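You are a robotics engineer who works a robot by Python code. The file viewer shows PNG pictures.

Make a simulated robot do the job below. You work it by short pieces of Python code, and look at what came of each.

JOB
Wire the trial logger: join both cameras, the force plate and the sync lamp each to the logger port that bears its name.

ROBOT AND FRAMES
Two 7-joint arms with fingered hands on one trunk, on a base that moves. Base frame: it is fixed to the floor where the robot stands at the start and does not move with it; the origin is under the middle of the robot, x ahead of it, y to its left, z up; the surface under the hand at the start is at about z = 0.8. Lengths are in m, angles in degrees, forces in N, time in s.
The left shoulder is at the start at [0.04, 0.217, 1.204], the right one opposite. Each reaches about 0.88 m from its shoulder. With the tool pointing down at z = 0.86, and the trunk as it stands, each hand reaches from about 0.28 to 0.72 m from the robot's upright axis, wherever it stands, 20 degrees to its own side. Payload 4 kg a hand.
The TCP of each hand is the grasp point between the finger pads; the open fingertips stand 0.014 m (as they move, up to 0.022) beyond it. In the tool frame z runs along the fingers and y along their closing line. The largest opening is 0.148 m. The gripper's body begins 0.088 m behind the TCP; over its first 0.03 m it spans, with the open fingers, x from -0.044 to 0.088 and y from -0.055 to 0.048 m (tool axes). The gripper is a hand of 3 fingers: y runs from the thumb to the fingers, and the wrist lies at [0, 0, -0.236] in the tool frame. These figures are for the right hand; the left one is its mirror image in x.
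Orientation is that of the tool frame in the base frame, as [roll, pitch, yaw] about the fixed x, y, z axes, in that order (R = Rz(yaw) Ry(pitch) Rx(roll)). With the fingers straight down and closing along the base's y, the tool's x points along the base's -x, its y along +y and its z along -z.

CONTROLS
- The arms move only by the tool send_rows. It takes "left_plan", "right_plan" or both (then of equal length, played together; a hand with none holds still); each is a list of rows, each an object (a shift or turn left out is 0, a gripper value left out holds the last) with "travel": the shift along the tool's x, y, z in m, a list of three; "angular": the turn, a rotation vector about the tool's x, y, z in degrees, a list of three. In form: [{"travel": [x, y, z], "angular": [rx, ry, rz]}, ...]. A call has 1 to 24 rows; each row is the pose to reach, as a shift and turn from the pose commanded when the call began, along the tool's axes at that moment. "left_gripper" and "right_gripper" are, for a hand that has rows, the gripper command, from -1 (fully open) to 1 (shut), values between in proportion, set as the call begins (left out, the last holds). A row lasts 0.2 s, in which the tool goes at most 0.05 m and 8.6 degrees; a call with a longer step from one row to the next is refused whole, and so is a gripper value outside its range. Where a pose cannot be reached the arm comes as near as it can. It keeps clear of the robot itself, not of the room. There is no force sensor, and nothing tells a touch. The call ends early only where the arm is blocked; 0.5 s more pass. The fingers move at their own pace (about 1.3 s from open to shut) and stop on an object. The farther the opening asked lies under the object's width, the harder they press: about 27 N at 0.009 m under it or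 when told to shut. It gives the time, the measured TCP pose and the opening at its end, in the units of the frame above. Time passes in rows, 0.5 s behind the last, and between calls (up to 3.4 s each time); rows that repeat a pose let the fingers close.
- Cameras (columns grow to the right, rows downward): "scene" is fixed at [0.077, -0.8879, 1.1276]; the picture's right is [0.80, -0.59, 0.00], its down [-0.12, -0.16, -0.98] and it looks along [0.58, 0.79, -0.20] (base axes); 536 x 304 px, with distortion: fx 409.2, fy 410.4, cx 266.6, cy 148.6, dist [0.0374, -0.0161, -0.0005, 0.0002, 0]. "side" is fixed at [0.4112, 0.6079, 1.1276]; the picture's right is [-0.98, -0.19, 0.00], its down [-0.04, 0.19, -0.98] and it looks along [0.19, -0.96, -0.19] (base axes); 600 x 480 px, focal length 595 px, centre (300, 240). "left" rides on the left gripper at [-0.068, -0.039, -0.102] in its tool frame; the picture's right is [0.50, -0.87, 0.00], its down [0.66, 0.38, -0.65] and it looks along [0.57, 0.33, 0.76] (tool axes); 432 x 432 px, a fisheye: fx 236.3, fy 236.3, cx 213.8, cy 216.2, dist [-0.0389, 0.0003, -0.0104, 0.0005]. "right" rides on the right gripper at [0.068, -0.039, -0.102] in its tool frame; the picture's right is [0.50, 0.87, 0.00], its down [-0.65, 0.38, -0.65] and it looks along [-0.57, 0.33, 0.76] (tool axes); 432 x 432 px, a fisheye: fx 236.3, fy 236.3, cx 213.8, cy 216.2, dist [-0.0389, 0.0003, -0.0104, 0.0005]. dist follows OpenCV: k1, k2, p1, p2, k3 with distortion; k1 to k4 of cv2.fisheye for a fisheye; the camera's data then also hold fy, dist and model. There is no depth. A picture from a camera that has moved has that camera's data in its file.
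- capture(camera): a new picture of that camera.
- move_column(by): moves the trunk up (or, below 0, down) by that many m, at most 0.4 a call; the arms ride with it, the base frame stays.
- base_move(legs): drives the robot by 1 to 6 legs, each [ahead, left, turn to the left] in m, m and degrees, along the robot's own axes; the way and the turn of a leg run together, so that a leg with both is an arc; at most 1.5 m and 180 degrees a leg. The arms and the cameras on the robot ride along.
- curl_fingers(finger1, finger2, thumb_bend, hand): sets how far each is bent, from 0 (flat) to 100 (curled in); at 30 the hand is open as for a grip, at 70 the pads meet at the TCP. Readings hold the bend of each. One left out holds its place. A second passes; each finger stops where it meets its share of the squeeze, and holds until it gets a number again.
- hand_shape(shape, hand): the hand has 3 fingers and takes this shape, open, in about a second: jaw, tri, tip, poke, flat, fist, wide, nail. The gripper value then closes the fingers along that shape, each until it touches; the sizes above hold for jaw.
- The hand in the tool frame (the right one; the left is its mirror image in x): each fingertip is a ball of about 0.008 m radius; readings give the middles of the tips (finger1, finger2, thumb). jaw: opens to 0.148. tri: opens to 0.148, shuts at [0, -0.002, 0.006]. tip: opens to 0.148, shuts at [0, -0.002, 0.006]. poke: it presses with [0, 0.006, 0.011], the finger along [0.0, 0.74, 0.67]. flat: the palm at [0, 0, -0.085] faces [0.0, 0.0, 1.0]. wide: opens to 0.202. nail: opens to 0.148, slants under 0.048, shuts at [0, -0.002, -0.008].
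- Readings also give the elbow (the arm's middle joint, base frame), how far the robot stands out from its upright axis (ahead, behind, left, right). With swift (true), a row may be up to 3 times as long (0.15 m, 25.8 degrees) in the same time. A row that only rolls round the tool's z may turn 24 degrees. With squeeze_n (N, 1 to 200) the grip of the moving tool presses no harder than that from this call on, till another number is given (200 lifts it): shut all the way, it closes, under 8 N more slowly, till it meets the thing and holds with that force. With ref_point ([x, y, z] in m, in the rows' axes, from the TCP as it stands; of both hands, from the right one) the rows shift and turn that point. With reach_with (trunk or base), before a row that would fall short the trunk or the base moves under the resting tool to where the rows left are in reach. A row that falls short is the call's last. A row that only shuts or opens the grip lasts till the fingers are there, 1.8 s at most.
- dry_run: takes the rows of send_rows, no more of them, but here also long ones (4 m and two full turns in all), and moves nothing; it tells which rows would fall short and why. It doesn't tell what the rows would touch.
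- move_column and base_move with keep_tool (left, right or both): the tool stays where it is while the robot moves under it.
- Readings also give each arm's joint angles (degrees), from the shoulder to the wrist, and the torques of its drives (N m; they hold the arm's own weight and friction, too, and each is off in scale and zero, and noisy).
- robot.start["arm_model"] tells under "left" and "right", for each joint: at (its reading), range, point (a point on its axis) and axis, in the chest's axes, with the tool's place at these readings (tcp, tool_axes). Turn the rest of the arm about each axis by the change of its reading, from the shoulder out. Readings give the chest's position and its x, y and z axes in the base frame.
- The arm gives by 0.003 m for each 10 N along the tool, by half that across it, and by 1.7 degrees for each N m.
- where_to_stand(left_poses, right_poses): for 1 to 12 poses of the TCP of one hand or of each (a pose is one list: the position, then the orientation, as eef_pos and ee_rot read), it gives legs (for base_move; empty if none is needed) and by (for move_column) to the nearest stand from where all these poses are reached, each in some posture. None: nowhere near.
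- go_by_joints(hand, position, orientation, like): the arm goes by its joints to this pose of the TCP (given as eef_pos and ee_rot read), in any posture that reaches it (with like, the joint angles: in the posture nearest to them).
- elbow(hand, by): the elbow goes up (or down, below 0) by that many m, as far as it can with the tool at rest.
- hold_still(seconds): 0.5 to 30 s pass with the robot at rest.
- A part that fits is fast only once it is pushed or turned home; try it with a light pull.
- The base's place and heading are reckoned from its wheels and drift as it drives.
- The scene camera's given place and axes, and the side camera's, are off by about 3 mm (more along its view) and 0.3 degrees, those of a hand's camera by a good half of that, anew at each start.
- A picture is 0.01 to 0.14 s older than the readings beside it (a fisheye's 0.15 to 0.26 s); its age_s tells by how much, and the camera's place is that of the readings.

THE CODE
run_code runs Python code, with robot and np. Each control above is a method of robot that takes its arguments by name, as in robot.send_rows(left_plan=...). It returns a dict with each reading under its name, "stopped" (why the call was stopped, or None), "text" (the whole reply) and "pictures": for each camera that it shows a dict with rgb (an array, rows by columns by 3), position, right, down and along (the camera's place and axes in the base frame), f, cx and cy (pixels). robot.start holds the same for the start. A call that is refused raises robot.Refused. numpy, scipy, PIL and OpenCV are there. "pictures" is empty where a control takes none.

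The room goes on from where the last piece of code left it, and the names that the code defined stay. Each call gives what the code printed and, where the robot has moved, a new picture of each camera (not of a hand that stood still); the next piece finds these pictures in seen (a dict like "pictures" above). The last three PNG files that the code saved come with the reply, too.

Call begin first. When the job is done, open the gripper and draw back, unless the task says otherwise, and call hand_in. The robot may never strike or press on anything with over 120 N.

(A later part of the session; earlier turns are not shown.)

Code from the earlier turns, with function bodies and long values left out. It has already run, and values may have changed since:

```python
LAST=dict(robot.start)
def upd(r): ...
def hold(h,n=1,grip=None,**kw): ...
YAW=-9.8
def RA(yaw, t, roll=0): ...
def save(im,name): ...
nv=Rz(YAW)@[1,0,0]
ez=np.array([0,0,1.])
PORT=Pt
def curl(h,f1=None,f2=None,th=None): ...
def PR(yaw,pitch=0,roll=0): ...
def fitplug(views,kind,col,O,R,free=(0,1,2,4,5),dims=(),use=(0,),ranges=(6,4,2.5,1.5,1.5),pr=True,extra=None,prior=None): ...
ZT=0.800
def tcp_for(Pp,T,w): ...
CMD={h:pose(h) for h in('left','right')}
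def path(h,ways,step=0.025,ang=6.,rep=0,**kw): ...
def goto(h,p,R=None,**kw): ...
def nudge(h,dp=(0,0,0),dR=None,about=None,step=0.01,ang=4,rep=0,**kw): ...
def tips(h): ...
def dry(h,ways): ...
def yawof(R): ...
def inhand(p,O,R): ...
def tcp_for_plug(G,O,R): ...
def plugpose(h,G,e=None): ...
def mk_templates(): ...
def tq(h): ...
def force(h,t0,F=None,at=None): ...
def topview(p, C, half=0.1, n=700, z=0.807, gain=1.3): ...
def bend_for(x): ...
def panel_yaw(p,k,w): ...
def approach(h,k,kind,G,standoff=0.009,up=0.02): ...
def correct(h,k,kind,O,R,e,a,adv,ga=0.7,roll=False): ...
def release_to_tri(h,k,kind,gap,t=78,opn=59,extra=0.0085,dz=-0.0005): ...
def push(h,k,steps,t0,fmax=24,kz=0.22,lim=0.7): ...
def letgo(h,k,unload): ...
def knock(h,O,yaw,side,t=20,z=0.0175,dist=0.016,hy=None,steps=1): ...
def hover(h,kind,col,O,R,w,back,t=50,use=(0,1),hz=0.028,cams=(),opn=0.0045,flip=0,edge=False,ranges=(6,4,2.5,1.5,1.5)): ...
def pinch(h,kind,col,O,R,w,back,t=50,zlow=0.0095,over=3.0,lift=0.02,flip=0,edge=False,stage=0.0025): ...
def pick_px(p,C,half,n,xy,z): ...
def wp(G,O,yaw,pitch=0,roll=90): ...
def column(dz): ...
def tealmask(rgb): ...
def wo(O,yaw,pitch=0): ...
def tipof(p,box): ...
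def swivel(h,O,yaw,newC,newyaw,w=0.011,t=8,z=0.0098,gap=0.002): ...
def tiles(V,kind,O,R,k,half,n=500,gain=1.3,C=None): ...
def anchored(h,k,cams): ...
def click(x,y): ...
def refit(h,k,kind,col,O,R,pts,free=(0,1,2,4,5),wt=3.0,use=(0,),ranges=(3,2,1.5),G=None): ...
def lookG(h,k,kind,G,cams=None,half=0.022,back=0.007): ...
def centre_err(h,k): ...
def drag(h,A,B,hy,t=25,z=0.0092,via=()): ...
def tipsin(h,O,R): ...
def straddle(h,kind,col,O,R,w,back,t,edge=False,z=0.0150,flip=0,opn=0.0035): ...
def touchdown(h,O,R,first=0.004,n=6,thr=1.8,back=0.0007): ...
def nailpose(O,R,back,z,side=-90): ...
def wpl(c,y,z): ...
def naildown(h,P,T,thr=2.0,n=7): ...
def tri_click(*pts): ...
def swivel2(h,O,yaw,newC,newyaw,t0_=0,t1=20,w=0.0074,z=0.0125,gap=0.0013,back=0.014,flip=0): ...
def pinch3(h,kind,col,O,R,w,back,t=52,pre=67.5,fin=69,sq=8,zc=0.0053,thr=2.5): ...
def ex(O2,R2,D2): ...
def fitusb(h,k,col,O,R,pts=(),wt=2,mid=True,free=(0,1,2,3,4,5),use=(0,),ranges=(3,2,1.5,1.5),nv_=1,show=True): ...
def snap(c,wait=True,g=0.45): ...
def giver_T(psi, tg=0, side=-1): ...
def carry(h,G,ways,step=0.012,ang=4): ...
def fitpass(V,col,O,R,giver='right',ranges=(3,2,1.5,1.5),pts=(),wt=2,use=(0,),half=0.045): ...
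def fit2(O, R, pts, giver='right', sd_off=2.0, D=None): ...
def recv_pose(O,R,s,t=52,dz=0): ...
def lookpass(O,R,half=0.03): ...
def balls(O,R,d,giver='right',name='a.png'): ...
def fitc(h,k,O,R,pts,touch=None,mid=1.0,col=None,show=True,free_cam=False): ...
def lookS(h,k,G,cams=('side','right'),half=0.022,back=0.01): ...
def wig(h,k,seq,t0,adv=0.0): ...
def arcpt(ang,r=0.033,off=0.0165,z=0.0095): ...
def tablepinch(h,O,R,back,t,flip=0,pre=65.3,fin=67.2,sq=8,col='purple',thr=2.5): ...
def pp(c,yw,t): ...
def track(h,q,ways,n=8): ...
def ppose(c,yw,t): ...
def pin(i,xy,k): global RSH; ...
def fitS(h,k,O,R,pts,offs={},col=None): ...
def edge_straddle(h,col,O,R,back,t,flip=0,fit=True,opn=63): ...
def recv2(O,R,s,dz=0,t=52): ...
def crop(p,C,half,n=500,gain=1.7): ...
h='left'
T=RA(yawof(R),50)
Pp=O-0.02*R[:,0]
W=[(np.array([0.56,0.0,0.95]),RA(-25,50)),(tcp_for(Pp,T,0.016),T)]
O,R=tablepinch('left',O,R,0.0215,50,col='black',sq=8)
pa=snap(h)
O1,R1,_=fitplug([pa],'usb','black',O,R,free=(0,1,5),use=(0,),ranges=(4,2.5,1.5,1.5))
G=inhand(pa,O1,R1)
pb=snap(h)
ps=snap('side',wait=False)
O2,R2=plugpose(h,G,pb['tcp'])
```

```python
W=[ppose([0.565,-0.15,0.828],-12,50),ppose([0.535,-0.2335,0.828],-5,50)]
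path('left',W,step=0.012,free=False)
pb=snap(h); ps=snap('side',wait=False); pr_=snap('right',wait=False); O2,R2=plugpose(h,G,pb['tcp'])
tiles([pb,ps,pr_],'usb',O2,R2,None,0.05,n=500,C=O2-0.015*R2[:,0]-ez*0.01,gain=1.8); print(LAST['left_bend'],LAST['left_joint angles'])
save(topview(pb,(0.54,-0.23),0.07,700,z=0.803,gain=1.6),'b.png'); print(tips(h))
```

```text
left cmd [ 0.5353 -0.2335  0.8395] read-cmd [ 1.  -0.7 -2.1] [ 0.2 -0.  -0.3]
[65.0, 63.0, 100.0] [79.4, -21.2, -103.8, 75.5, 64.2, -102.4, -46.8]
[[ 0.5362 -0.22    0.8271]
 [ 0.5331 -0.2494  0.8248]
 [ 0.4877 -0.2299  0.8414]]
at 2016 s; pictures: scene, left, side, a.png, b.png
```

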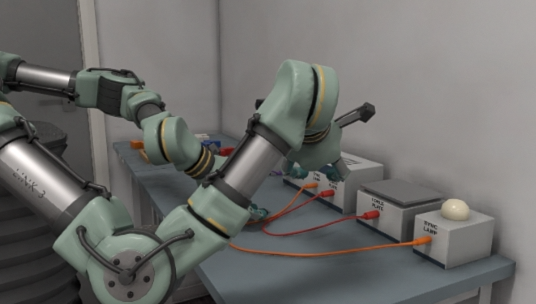

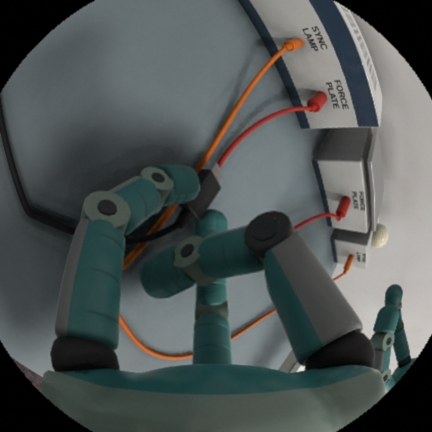

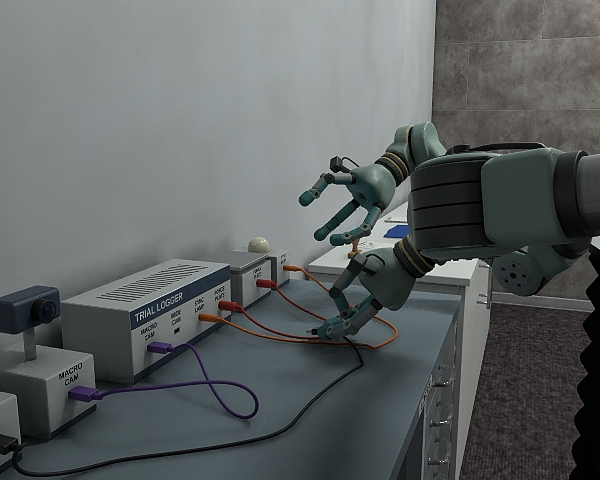

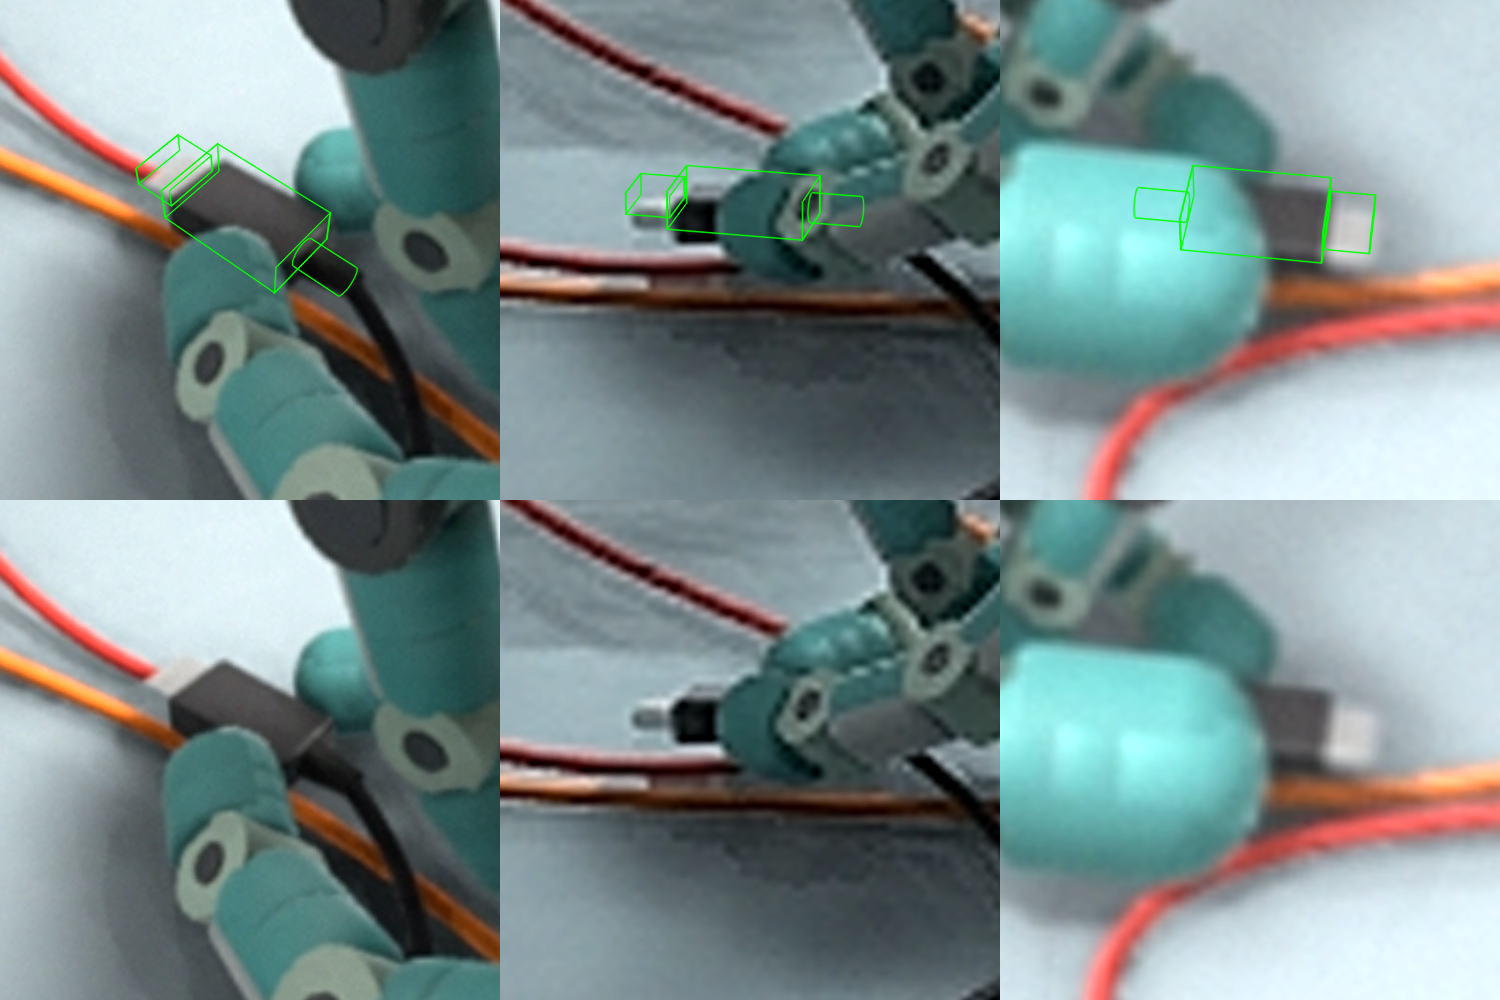

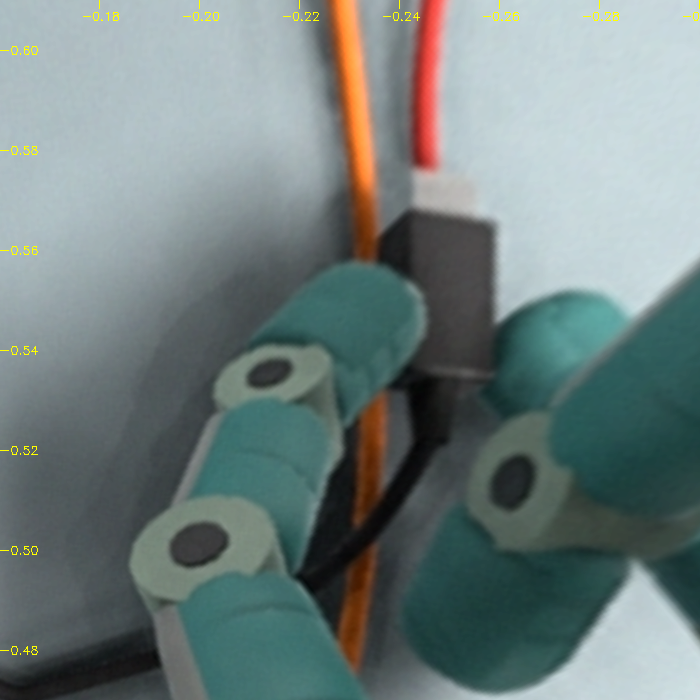

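```python
path('left',[ppose([0.513,-0.2328,0.826],-4,50),ppose([0.513,-0.2328,0.819],-4,50)],step=0.005,free=False)
t0=tq(h)
for i in range(14):
    nudge(h,(0,0,-0.001),free=False,pr=False); f=force(h,t0); tp=tips(h)[:2]
    print(np.round(f,1),np.round(tp.mean(0),4),np.round(tp[:,2],4),LAST['left_bend'])
    if f[2]>11 or tp[:,2].mean()<0.8078: break
pb=snap(h); ps=snap('side',wait=False); pr_=snap('right',wait=False); O2,R2=plugpose(h,G,pb['tcp'])
tiles([pb,ps,pr_],'usb',O2,R2,None,0.035,n=500,C=O2-0.015*R2[:,0],gain=1.8)
```

```text
left cmd [ 0.5133 -0.2328  0.8305] read-cmd [ 1.7 -0.7 -0.3] [0.3 0.1 0.1]
[ 0.2  0.2 -0.2] [ 0.5118 -0.2348  0.8188] [0.8195 0.8182] [68.0, 66.0, 100.0]
[ 1.2  0.  -0.9] [ 0.5117 -0.2345  0.8174] [0.8181 0.8167] [68.0, 66.0, 100.0]
[ 1.4 -0.9 -1. ] [ 0.5116 -0.2347  0.8165] [0.8172 0.8158] [68.0, 66.0, 100.0]
[ 1.3  0.1 -0.5] [ 0.5119 -0.2347  0.8149] [0.8156 0.8142] [68.0, 66.0, 100.0]
[ 1.5 -0.4 -0.3] [ 0.5117 -0.2347  0.8141] [0.8148 0.8135] [68.0, 66.0, 100.0]
[0.8 0.8 0.3] [ 0.5116 -0.235   0.8135] [0.8142 0.8129] [68.0, 66.0, 100.0]
[ 1.3 -1.  -0.3] [ 0.5112 -0.235   0.8127] [0.8133 0.812 ] [68.0, 66.0, 100.0]
[ 1.9 -0.8 -0.3] [ 0.512  -0.2338  0.8119] [0.8128 0.8109] [68.0, 66.0, 100.0]
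[0.2 0.6 1.5] [ 0.5117 -0.2346  0.8105] [0.8115 0.8096] [69.0, 66.0, 100.0]
[-0.8  0.2  2.4] [ 0.5115 -0.235   0.8102] [0.8116 0.8088] [69.0, 66.0, 100.0]
[-0.2 -1.   3.1] [ 0.5111 -0.2342  0.8095] [0.8109 0.8081] [69.0, 67.0, 100.0]
[ 0.7 -0.9  2.2] [ 0.5106 -0.2332  0.8095] [0.8107 0.8082] [69.0, 68.0, 100.0]
[-1.1 -1.1  4.9] [ 0.512  -0.2329  0.8091] [0.8106 0.8075] [70.0, 68.0, 100.0]
[-1.  -1.1  4.6] [ 0.512  -0.2328  0.8085] [0.8101 0.8069] [70.0, 68.0, 100.0]
at 2031 s; pictures: scene, left, side, a.png
```

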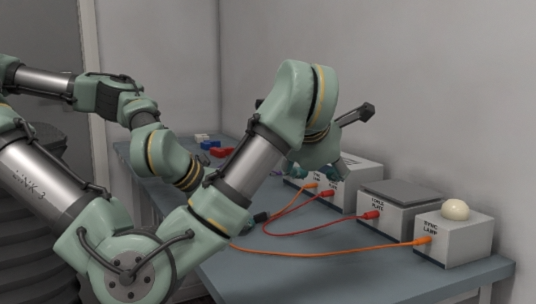

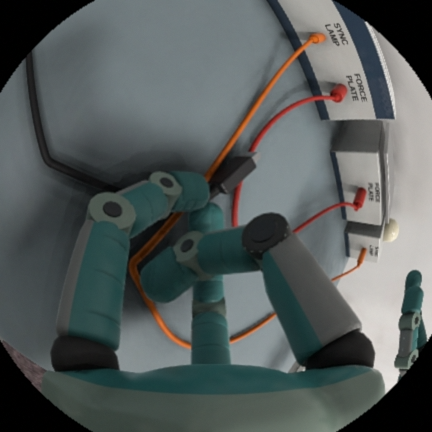

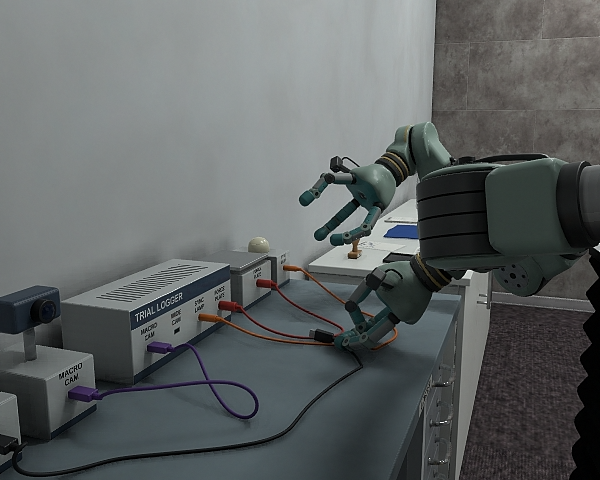

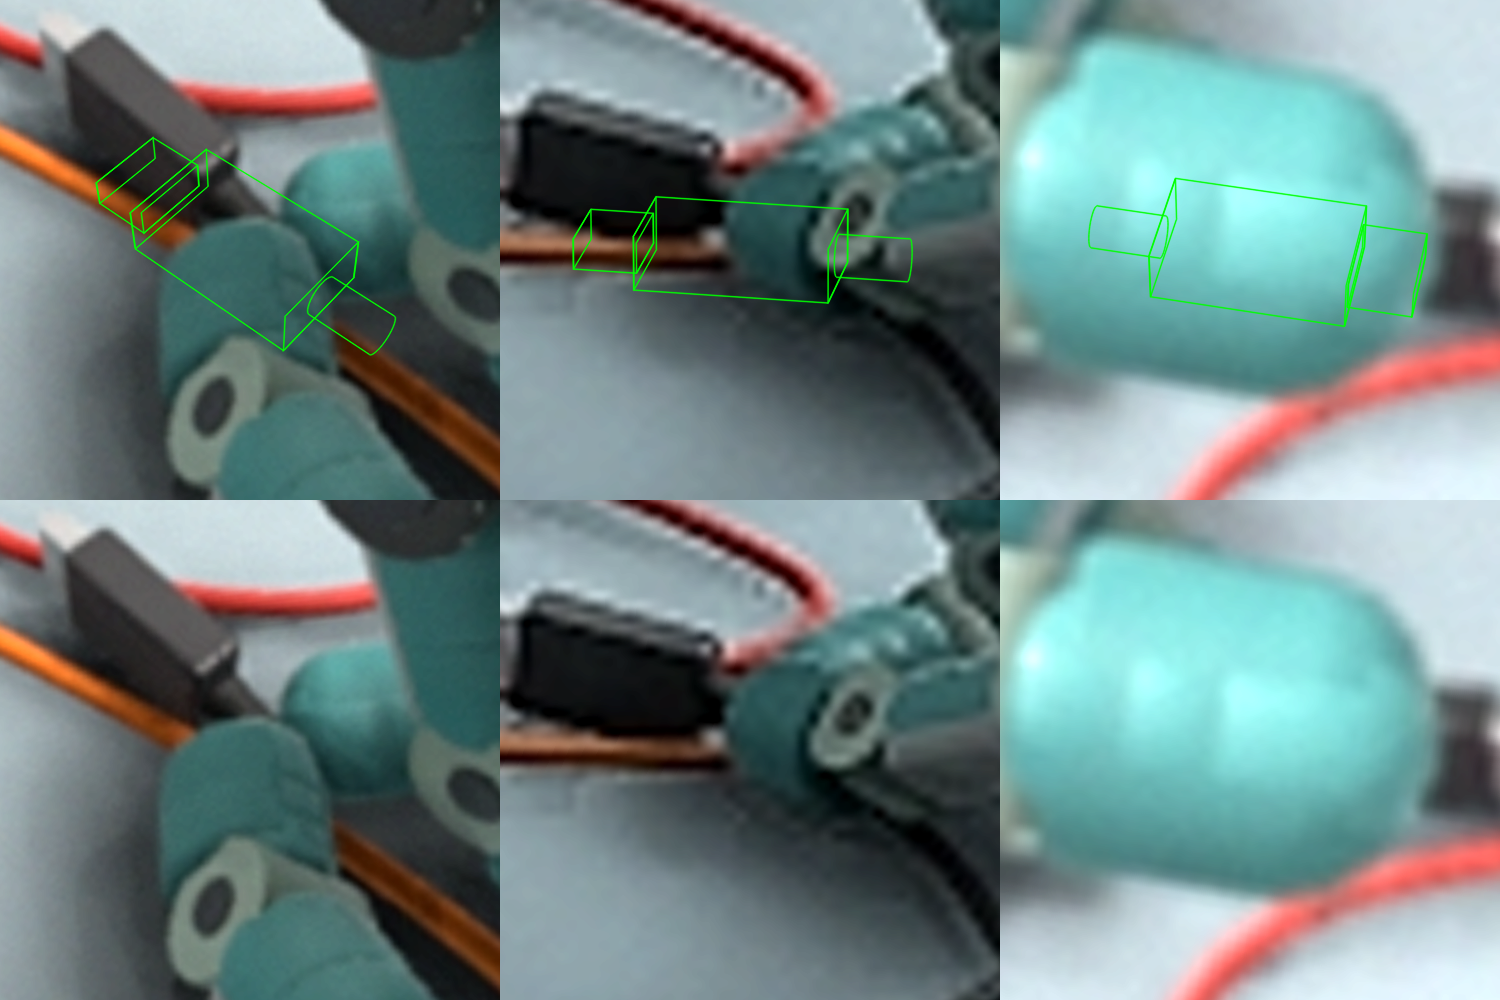

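```python
nudge(h,(0,0,0.004),free=False,step=0.002,pr=False)
curl(h,63,63)
nudge(h,(-0.003,0,0.025),free=False,step=0.005,pr=False)
pa=snap(h); ps=snap('side',wait=False)
save(np.hstack([topview(pa,(0.545,-0.24),0.06,700,z=0.808,gain=1.7),crop(ps,(0.545,-0.24,0.808),0.05,700)]),'a.png')
```

```text
bend [64.0, 66.0, 100.0] tips [[-0.0174, 0.0086, 0.005], [0.0118, 0.0126, 0.0044], [-0.0006, 0.0268, -0.0424]] w 0.0384
at 2036 s; pictures: scene, left, side, a.png
```

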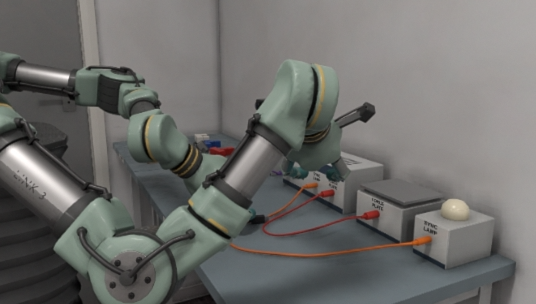

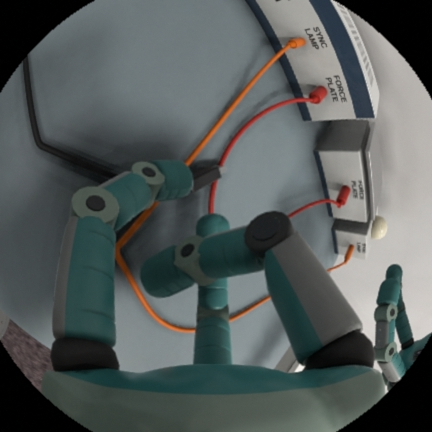

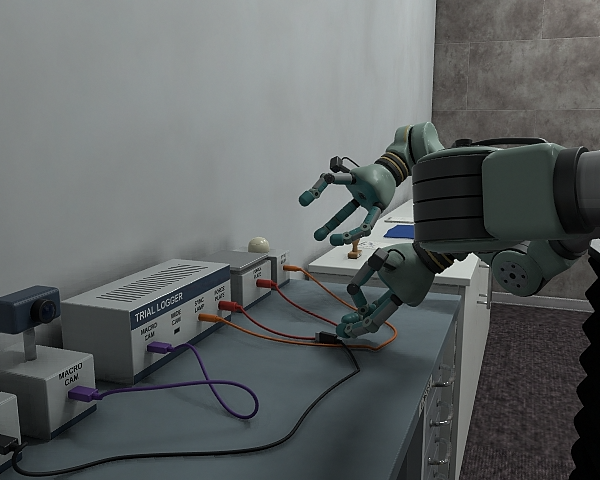

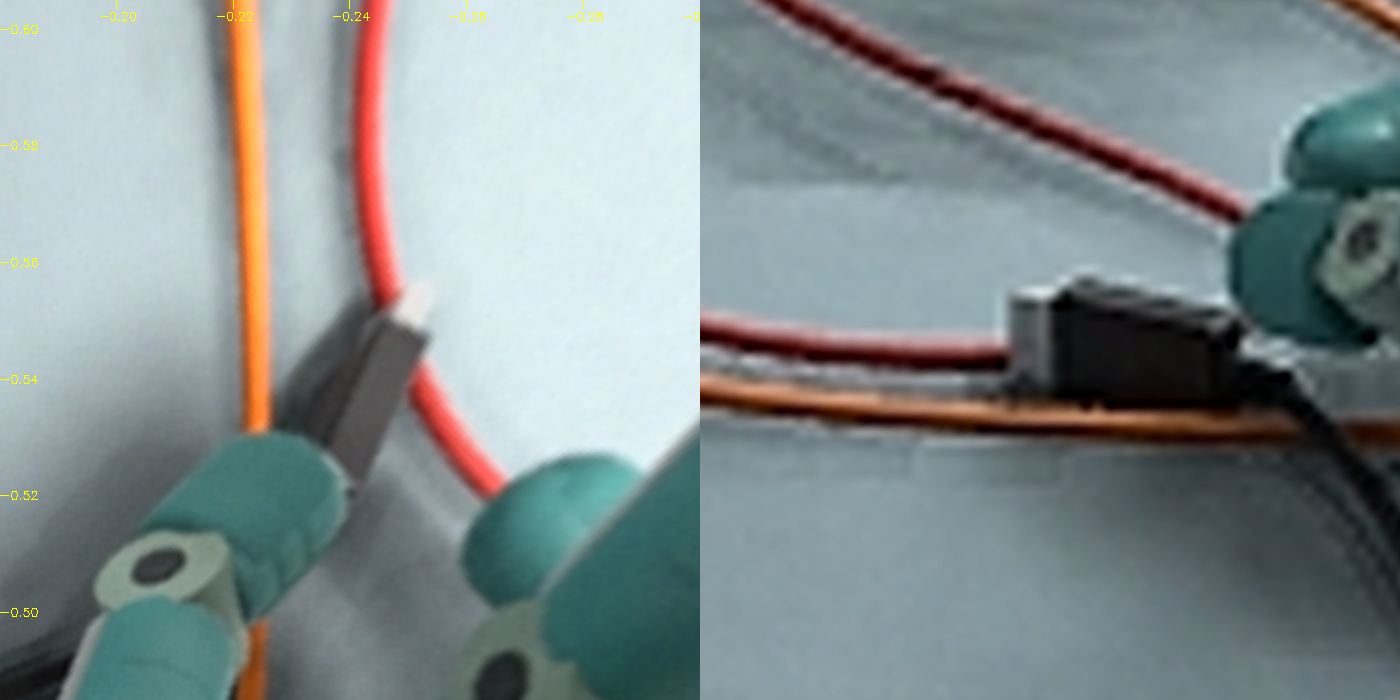

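```python
path('left',[(CMD['left'][0]+ez*0.06,CMD['left'][1]),(np.array([0.55,-0.05,0.95]),RA(-25,50)),(np.array([0.52,0.22,0.96]),RA(-58,50))])
curl('left',62,62,100); print(LAST['left_elbow'],LAST['left_joint angles'])
h='right'
goto(h,[0.54,-0.36,0.97],RA(10,45)); upd(robot.elbow(hand='right',by=0.25)); print(LAST['right_elbow'],LAST['right_joint angles'])
O=np.array([0.547,-0.243,0.808]); R=PR(-29,0,-90)
T=RA(-29,3); Pp=O-0.009*R[:,0]; Pp[2]=ZT+0.045
ways=[(tcp_for(Pp+ez*0.07,T,0.008),T),(tcp_for(Pp,T,0.008),T)]
dry(h,ways); track('right',np.array(LAST['right_joint angles'],float),[CMD[h]]+ways)
```

```text
left cmd [0.5203 0.2198 0.9599] read-cmd [ 1.8 -1.5 -0.9] [0.1 0.2 0.1]
bend [62.0, 62.0, 100.0] tips [[-0.0204, 0.0109, 0.0055], [0.0197, 0.0107, 0.0059], [0.0, 0.0283, -0.0378]] w 0.0357
[0.2173, 0.5045, 0.9798] [43.8, 54.1, -25.3, 112.8, 113.5, -86.6, -171.4]
right cmd [ 0.5401 -0.3603  0.9702] read-cmd [ 0.6 -2.2  1.3] [-0.1 -0.1  0. ]
[0.1551, -0.5632, 1.1544] [113.7, 75.4, -114.2, 121.4, 78.7, -59.3, -117.2]
every row is in reach
start [ 113.   75. -114.  120.   79.  -59. -118.] 0.0000
[ 114.   36. -122.   91.  131.  -86.  -79.] err 0.0001 margin 25 elbow [ 0.33 -0.41  1.23]
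[ 106.   36. -123.   91.  122.  -78.  -79.] err 0.0001 margin 24 elbow [ 0.34 -0.41  1.19]
at 2049 s; pictures: scene, right, left, side
```

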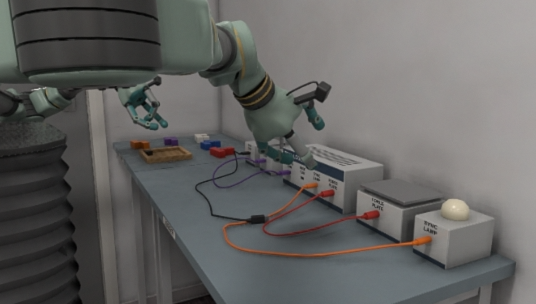

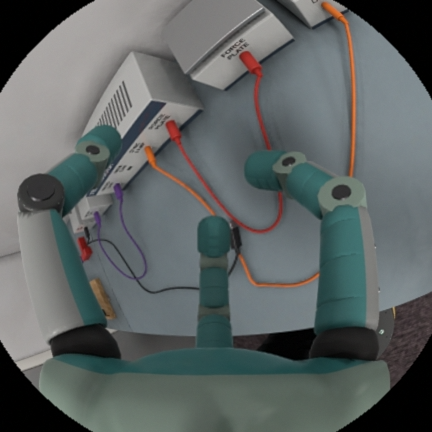

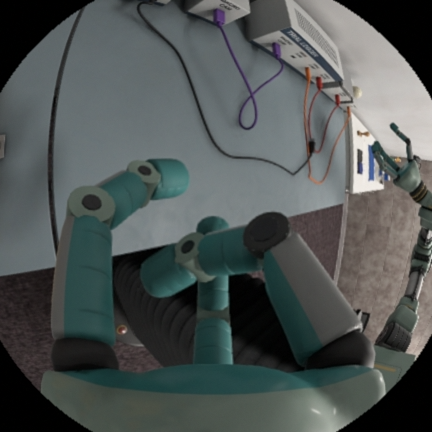

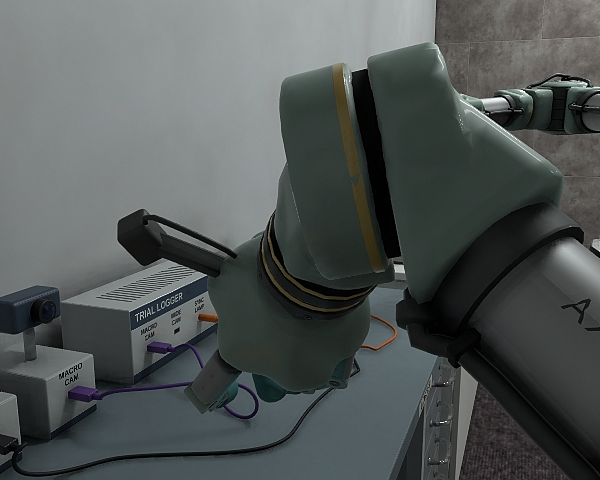

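```python
curl(h,61,61,56); hold(h,1,squeeze_n=12)
path(h,ways)
pa=snap(h); ps=snap('scene',wait=False)
O,R,_=fitplug([pa],'usb','black',O,R,free=(0,2,4),use=(0,))
tiles([pa,ps],'usb',O,R,None,0.04,600,gain=1.8,C=O-0.012*R[:,0]); print(LAST['right_joint angles'],LAST['right_bend'])
save(topview(pa,(0.54,-0.24),0.05,600,z=0.803,gain=1.7),'b.png')
```

```text
bend [61.0, 61.0, 56.0] tips [[0.0211, 0.0119, 0.0056], [-0.0207, 0.0121, 0.0059], [-0.0004, -0.0332, 0.0053]] w 0.036
right cmd [ 0.5453 -0.2424  0.8512] read-cmd [-0.7 -1.8 -1.1] [-0.1  0.3  0.1]
O [ 0.5455 -0.2417  0.808 ] ypr [-26.   0. -90.] {} n [55] med 0.21 sd [0.23 0.19 0.65]
[106.6, 36.6, -123.6, 93.0, 121.8, -77.9, -78.1] [61.0, 61.0, 56.0]
at 2054 s; pictures: scene, right, side, a.png, b.png
```

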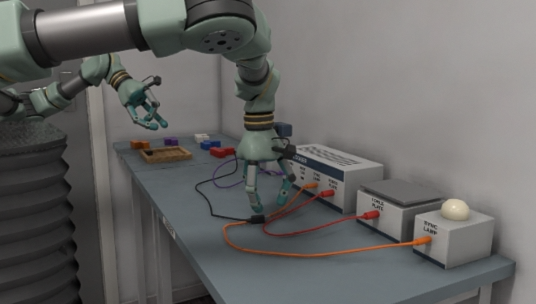

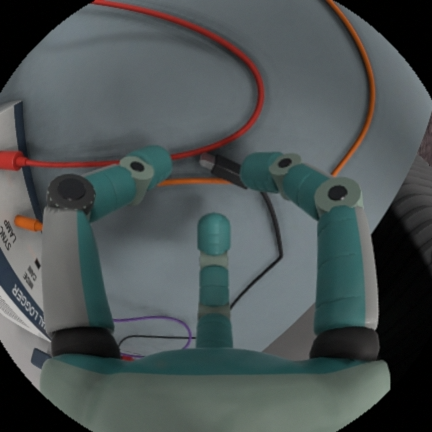

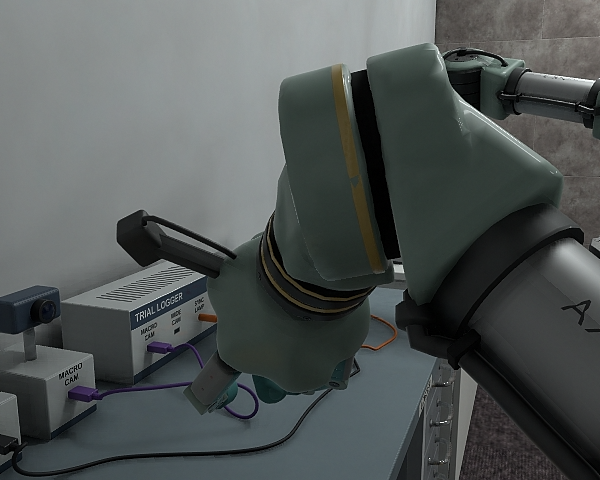

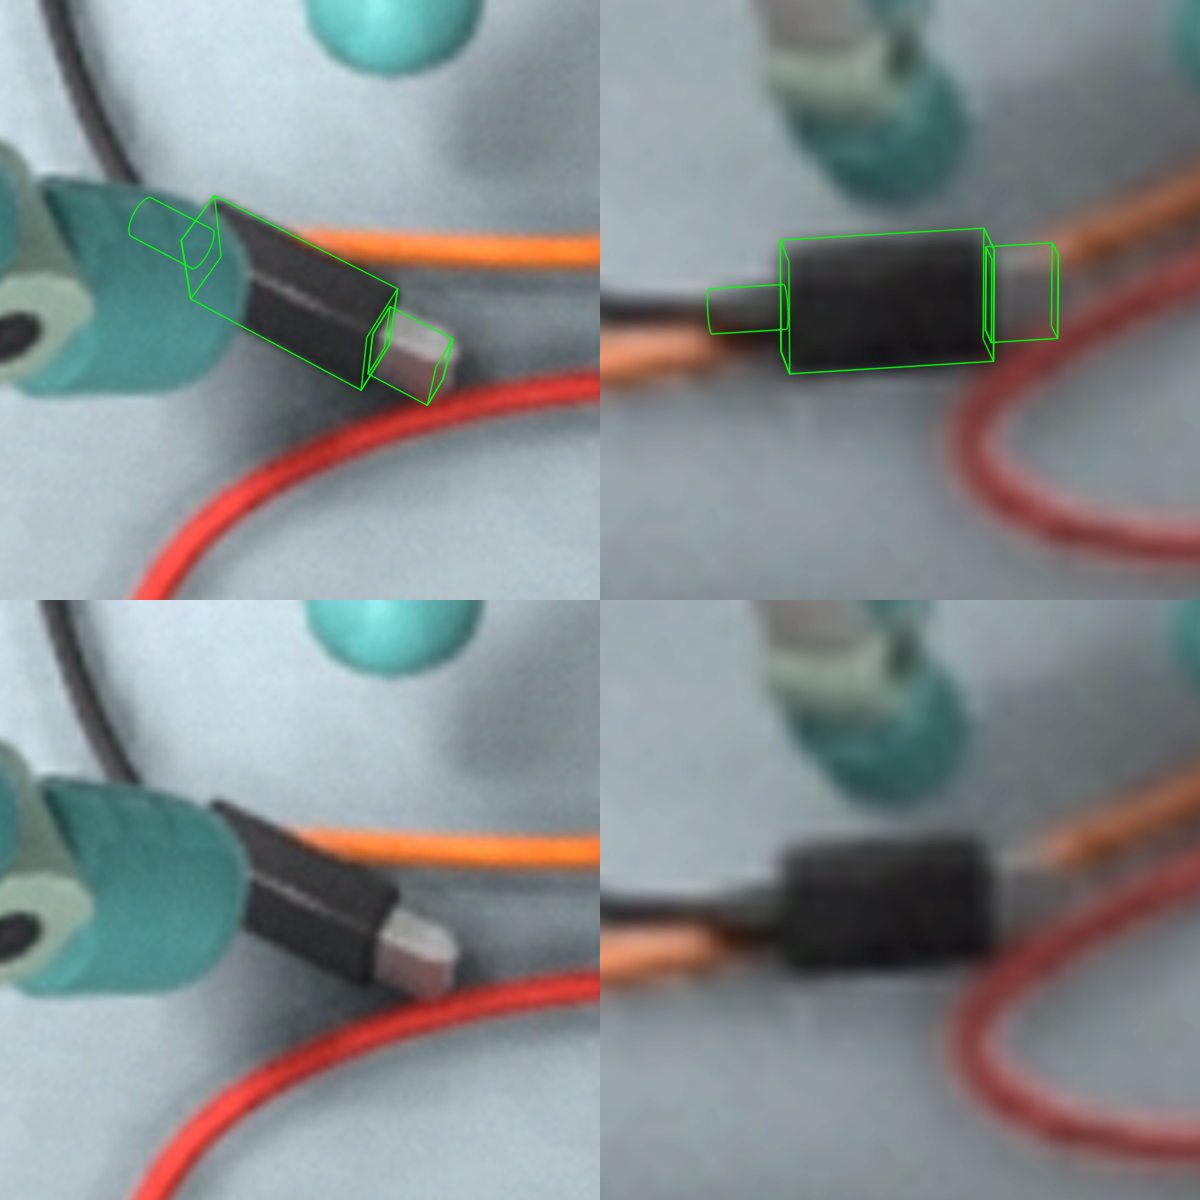

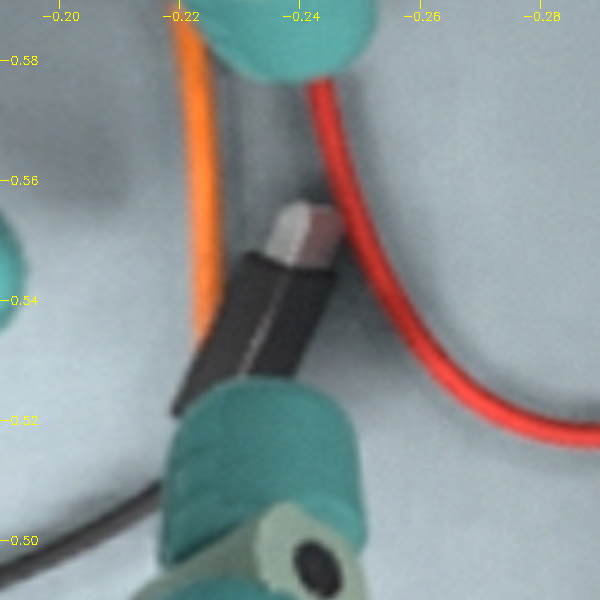

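```python
O=O+R[:,0]*0.0005
O,R=edge_straddle(h,'black',O,R,0.0095,3)
nudge(h,(0,0,-0.005),step=0.003,pr=False)
curl(h,66,66); print(tipsin(h,O,R))
t0=tq(h)
for i in range(4):
    nudge(h,(0,0,-0.001),free=False,pr=False); f=force(h,t0); print(np.round(f,1),tipsin(h,O,R),LAST['right_bend'])
    if f[2]>2.5: break
curl(h,70,70); print(force(h,t0),tipsin(h,O,R))
pa=snap(h); GR=inhand(pa,O,R)
nudge(h,(0,0,0.02),step=0.005,pr=False,free=False)
pb=snap(h); O2,R2=plugpose(h,GR,pb['tcp'])
tiles([pb],'usb',O2,R2,None,0.035,600,gain=1.8,C=O2-0.012*R2[:,0])
```

```text
bend [63.0, 63.0, 56.0] tips [[0.0179, 0.0111, 0.0057], [-0.0182, 0.0093, 0.0061], [-0.0004, -0.0332, 0.0053]] w 0.0332
O [ 0.5444 -0.2422  0.808 ] ypr [-25.   0. -90.] {} n [53] med 0.22 sd [0.26 0.21 0.71]
right cmd [ 0.5422 -0.2411  0.8263] read-cmd [-0.1  0.3 -0.3] [ 0.1  0.2 -0.1]
O [ 0.5444 -0.2421  0.808 ] ypr [-24.5   0.  -90. ] {} n [48] med 0.08 sd [0.13 0.16 0.55]
[[-13.5, -11.9, -17.8], [-11.4, -11.6, 18.3]] [103.2, 36.9, -122.5, 92.9, 118.5, -76.2, -81.4]
bend [66.0, 66.0, 56.0] tips [[0.0141, 0.0076, 0.0073], [-0.0136, 0.0084, 0.006], [-0.0004, -0.0332, 0.0053]] w 0.0287
[[-10.3, -5.9, -13.5], [-10.9, -7.2, 14.2]]
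[-0.3  0.2  0.7] [[-9.3, -4.7, -13.9], [-9.9, -5.9, 13.8]] [66.0, 66.0, 56.0]
[-0.1 -0.2 -0.1] [[-9.6, -4.1, -13.8], [-10.2, -5.4, 14.0]] [66.0, 66.0, 56.0]
[-0.2  0.   0.7] [[-10.2, -2.8, -13.6], [-10.8, -4.0, 14.1]] [66.0, 66.0, 56.0]
[0.3 0.2 0.1] [[-10.2, -2.2, -13.6], [-10.8, -3.4, 14.1]] [66.0, 66.0, 56.0]
bend [67.0, 67.0, 56.0] tips [[0.0096, 0.0051, 0.0076], [-0.0114, 0.0054, 0.0073], [-0.0004, -0.0332, 0.0053]] w 0.0258
[-1.5526  0.9909  4.7249] [[-8.1, -2.8, -8.8], [-8.2, -3.1, 12.2]]
at 2067 s; pictures: scene, right, side, a.png
```

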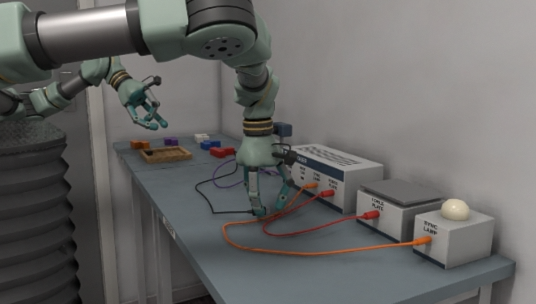

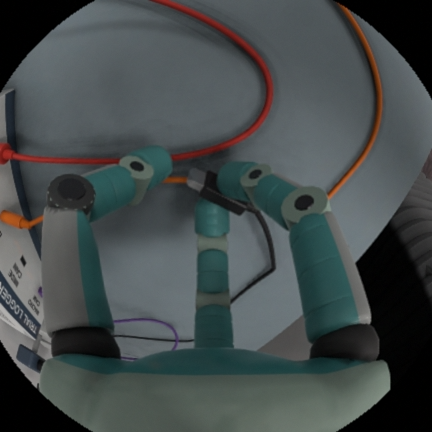

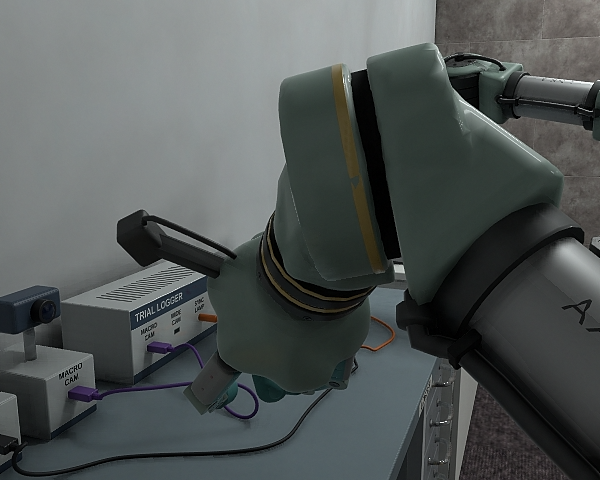

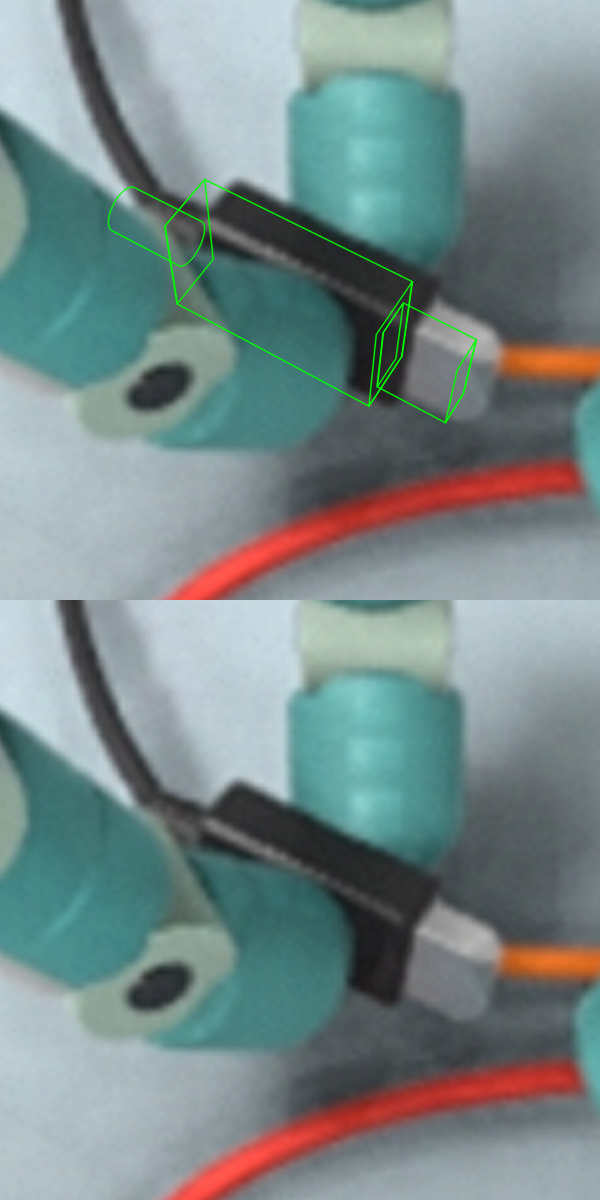

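```python
O2=O2+R2[:,0]*0.003+R2[:,2]*0.0012+R2[:,1]*0.0005; GR=inhand(pb,O2,R2)
ways=[([.555,-.20,.875],PR(-40,0,-90)),([.56,-.13,.91],PR(-55,0,-90)),([.565,-.10,.925],PR(-58,0,-45)),([.57,-.09,.93],PR(-58,0,0))]
W=[tcp_for_plug(GR,np.array(o),r) for o,r in ways]
dry('right',W); track('right',np.array(LAST['right_joint angles'],float),[CMD['right']]+W)
Of,Rf=np.array(ways[-1][0]),ways[-1][1]
WL=[recv_pose(Of,Rf,-75,dz=30),recv_pose(Of,Rf,-22)]
dry('left',WL); track('left',np.array(LAST['left_joint angles'],float),[CMD['left']]+WL)
```

```text
every row is in reach
start [ 104.   36. -123.   92.  120.  -76.  -82.] 0.0000
[ 111.   29. -125.   90.  129.  -79.  -65.] err 0.0001 margin 22 elbow [ 0.36 -0.37  1.22]
[ 115.   18. -126.   85.  138.  -80.  -48.] err 0.0001 margin 21 elbow [ 0.37 -0.31  1.25]
[ 111.   38. -122.  123.   57.  -53.    3.] err 0.0001 margin 21 elbow [ 0.33 -0.42  1.21]
[  68.   47. -103.  123.  -23.  -63.   36.] err 0.0000 margin 21 elbow [ 0.29 -0.46  1.02]
every row is in reach
start [  43.   51.  -22.  112.  114.  -91. -170.] 0.0002
[  56.   21.  -43.  115.   86.  -96. -140.] err 0.0000 margin 29 elbow [0.34 0.33 0.94]
[  54.   14.  -44.  106.   79.  -92. -146.] err 0.0001 margin 26 elbow [0.34 0.28 0.93]
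at 2067 s; pictures: scene, side
```

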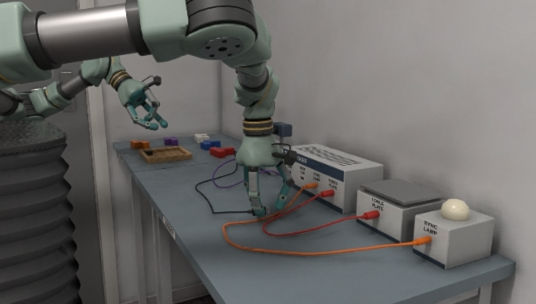

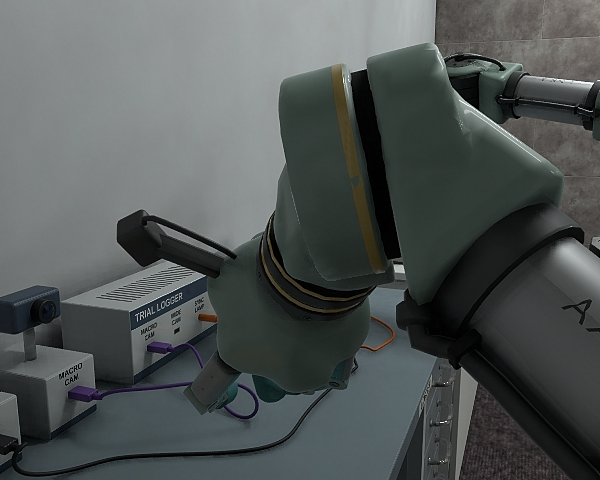

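```python
carry('right',GR,ways); print(LAST['right_elbow'],LAST['right_bend'])
O,R=plugpose('right',GR)
goto('left',*recv_pose(O,R,-90,dz=40))
lookpass(O,R,0.055)
```

```text
right cmd [ 0.5571 -0.0906  0.9295] read-cmd [-0.2 -0.1 -0.7] [0.1 0.  0. ]
[0.281, -0.4677, 1.0044] [68.0, 66.0, 56.0]
left cmd [ 0.5222 -0.0138  0.9811] read-cmd [ 0.5 -0.5 -0.9] [0.  0.  0.1]
[[-91.9, 20.3, 39.5], [-91.5, -19.8, 39.4]] [62.0, 62.0, 100.0] [68.0, 66.0, 56.0]
at 2079 s; pictures: scene, right, left, side, a.png
```

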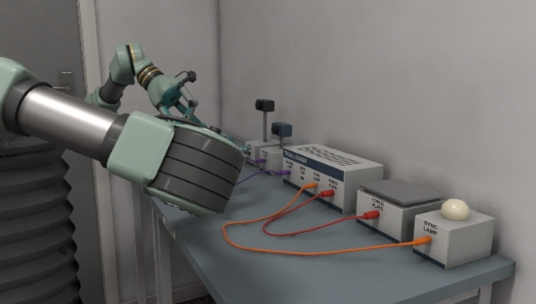

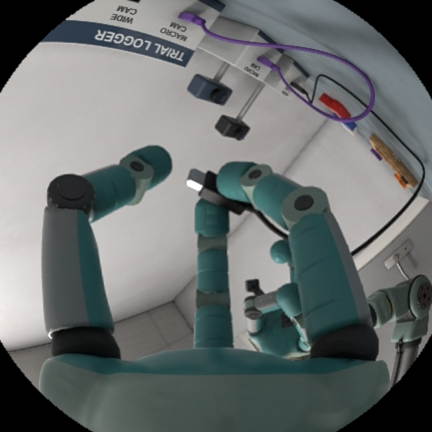

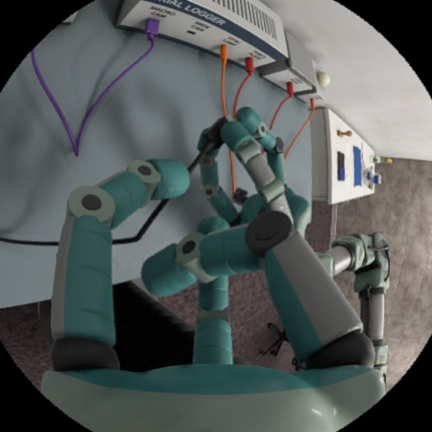

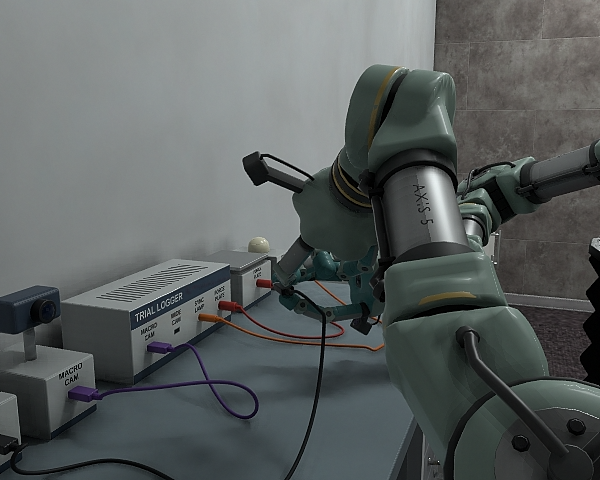

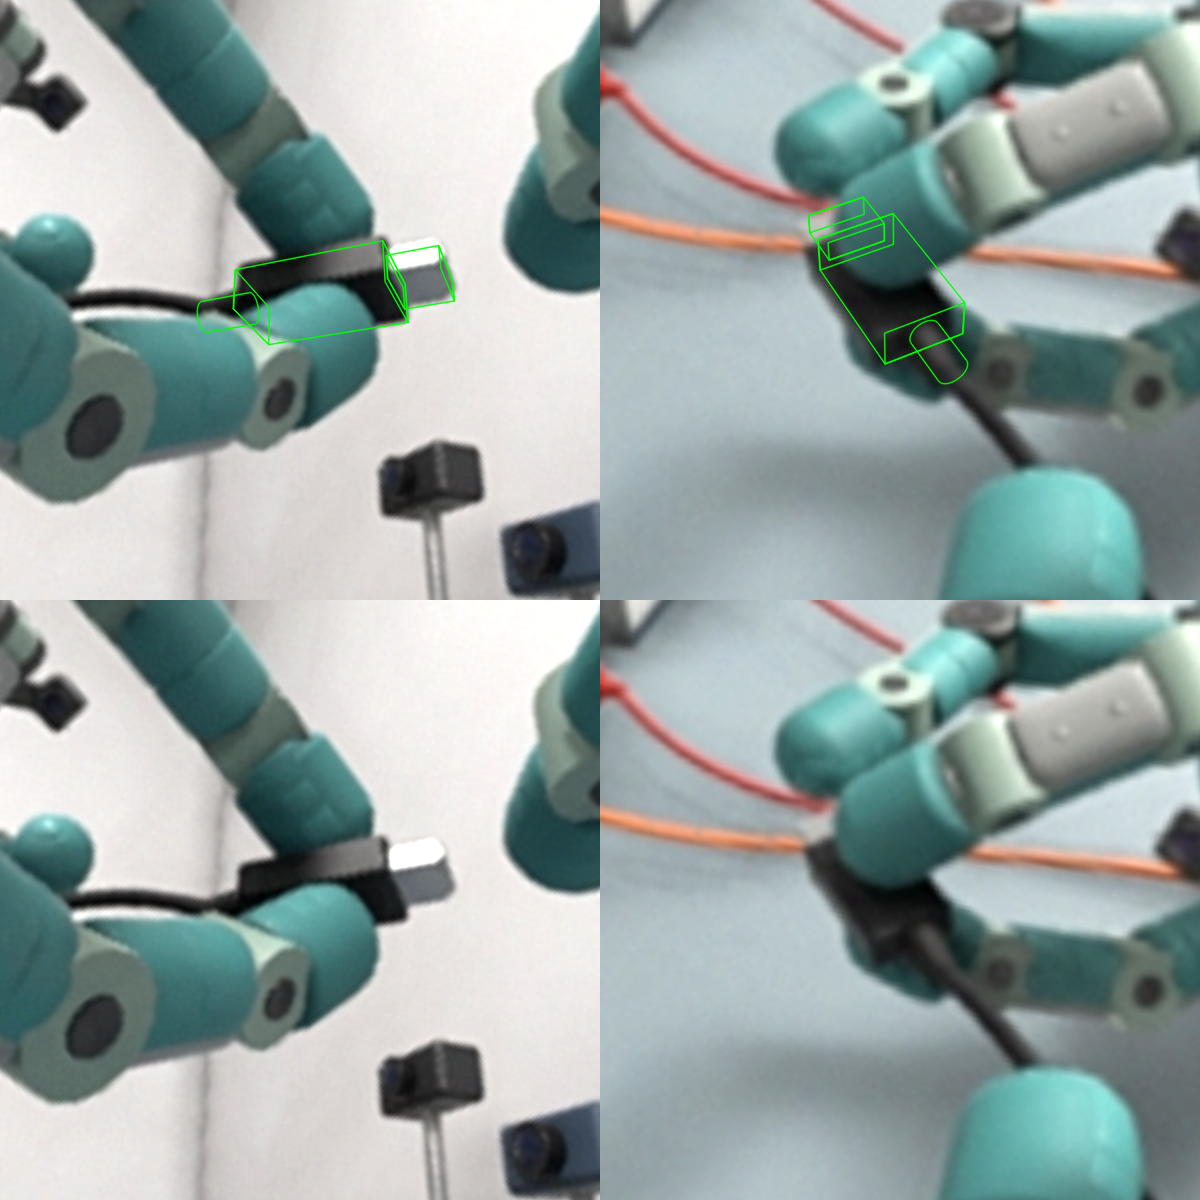

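```python
pts=[((386,236),(0,-8,4)),((239,264),(-27.5,-8,4)),((408,319),(0,8,-4)),((389,266),(0,-8,-4)),((872,336),(-27.5,8,4)),((879,366),(-27.5,8,-4)),((950,298),(-27.5,-8,4)),((806,252),(0,8,4)),((812,280),(0,8,-4))]
O,R,d=fit2(O,R,pts)
path('left',[recv2(O,R,-55,dz=20),recv2(O,R,-38,dz=7)],step=0.006)
lookpass(O,R,0.03)
```

```text
O [ 0.572  -0.0904  0.9289] ypr [-57.1  -0.3  -7.8] offset [-1.   0.8  2.1] res px [-0.4  0.7 -0.6  0.4  0.3 -0.7  1.2 -0.6 -0.6  0.2 -0.2 -0.1 -0.3  0.3  1.4 -0.4  1.4 -0.1] sd [0.5 1.8 1.9 2.2 1.4 1.  1.1 1.7 1.8]
right tips [[-11.1, -2.1, -10.8], [-10.3, -4.0, 10.0]]
left tips [[-92.9, 14.4, 43.2], [-93.0, -25.3, 37.7]]
left cmd [ 0.5535 -0.057   0.9469] read-cmd [ 0.9  0.1 -1.2] [ 0.  -0.   0.1]
[[-40.3, 20.9, 6.1], [-39.8, -19.2, 6.0]] [62.0, 62.0, 100.0] [68.0, 66.0, 56.0]
at 2083 s; pictures: scene, left, side, b.png, a.png
```

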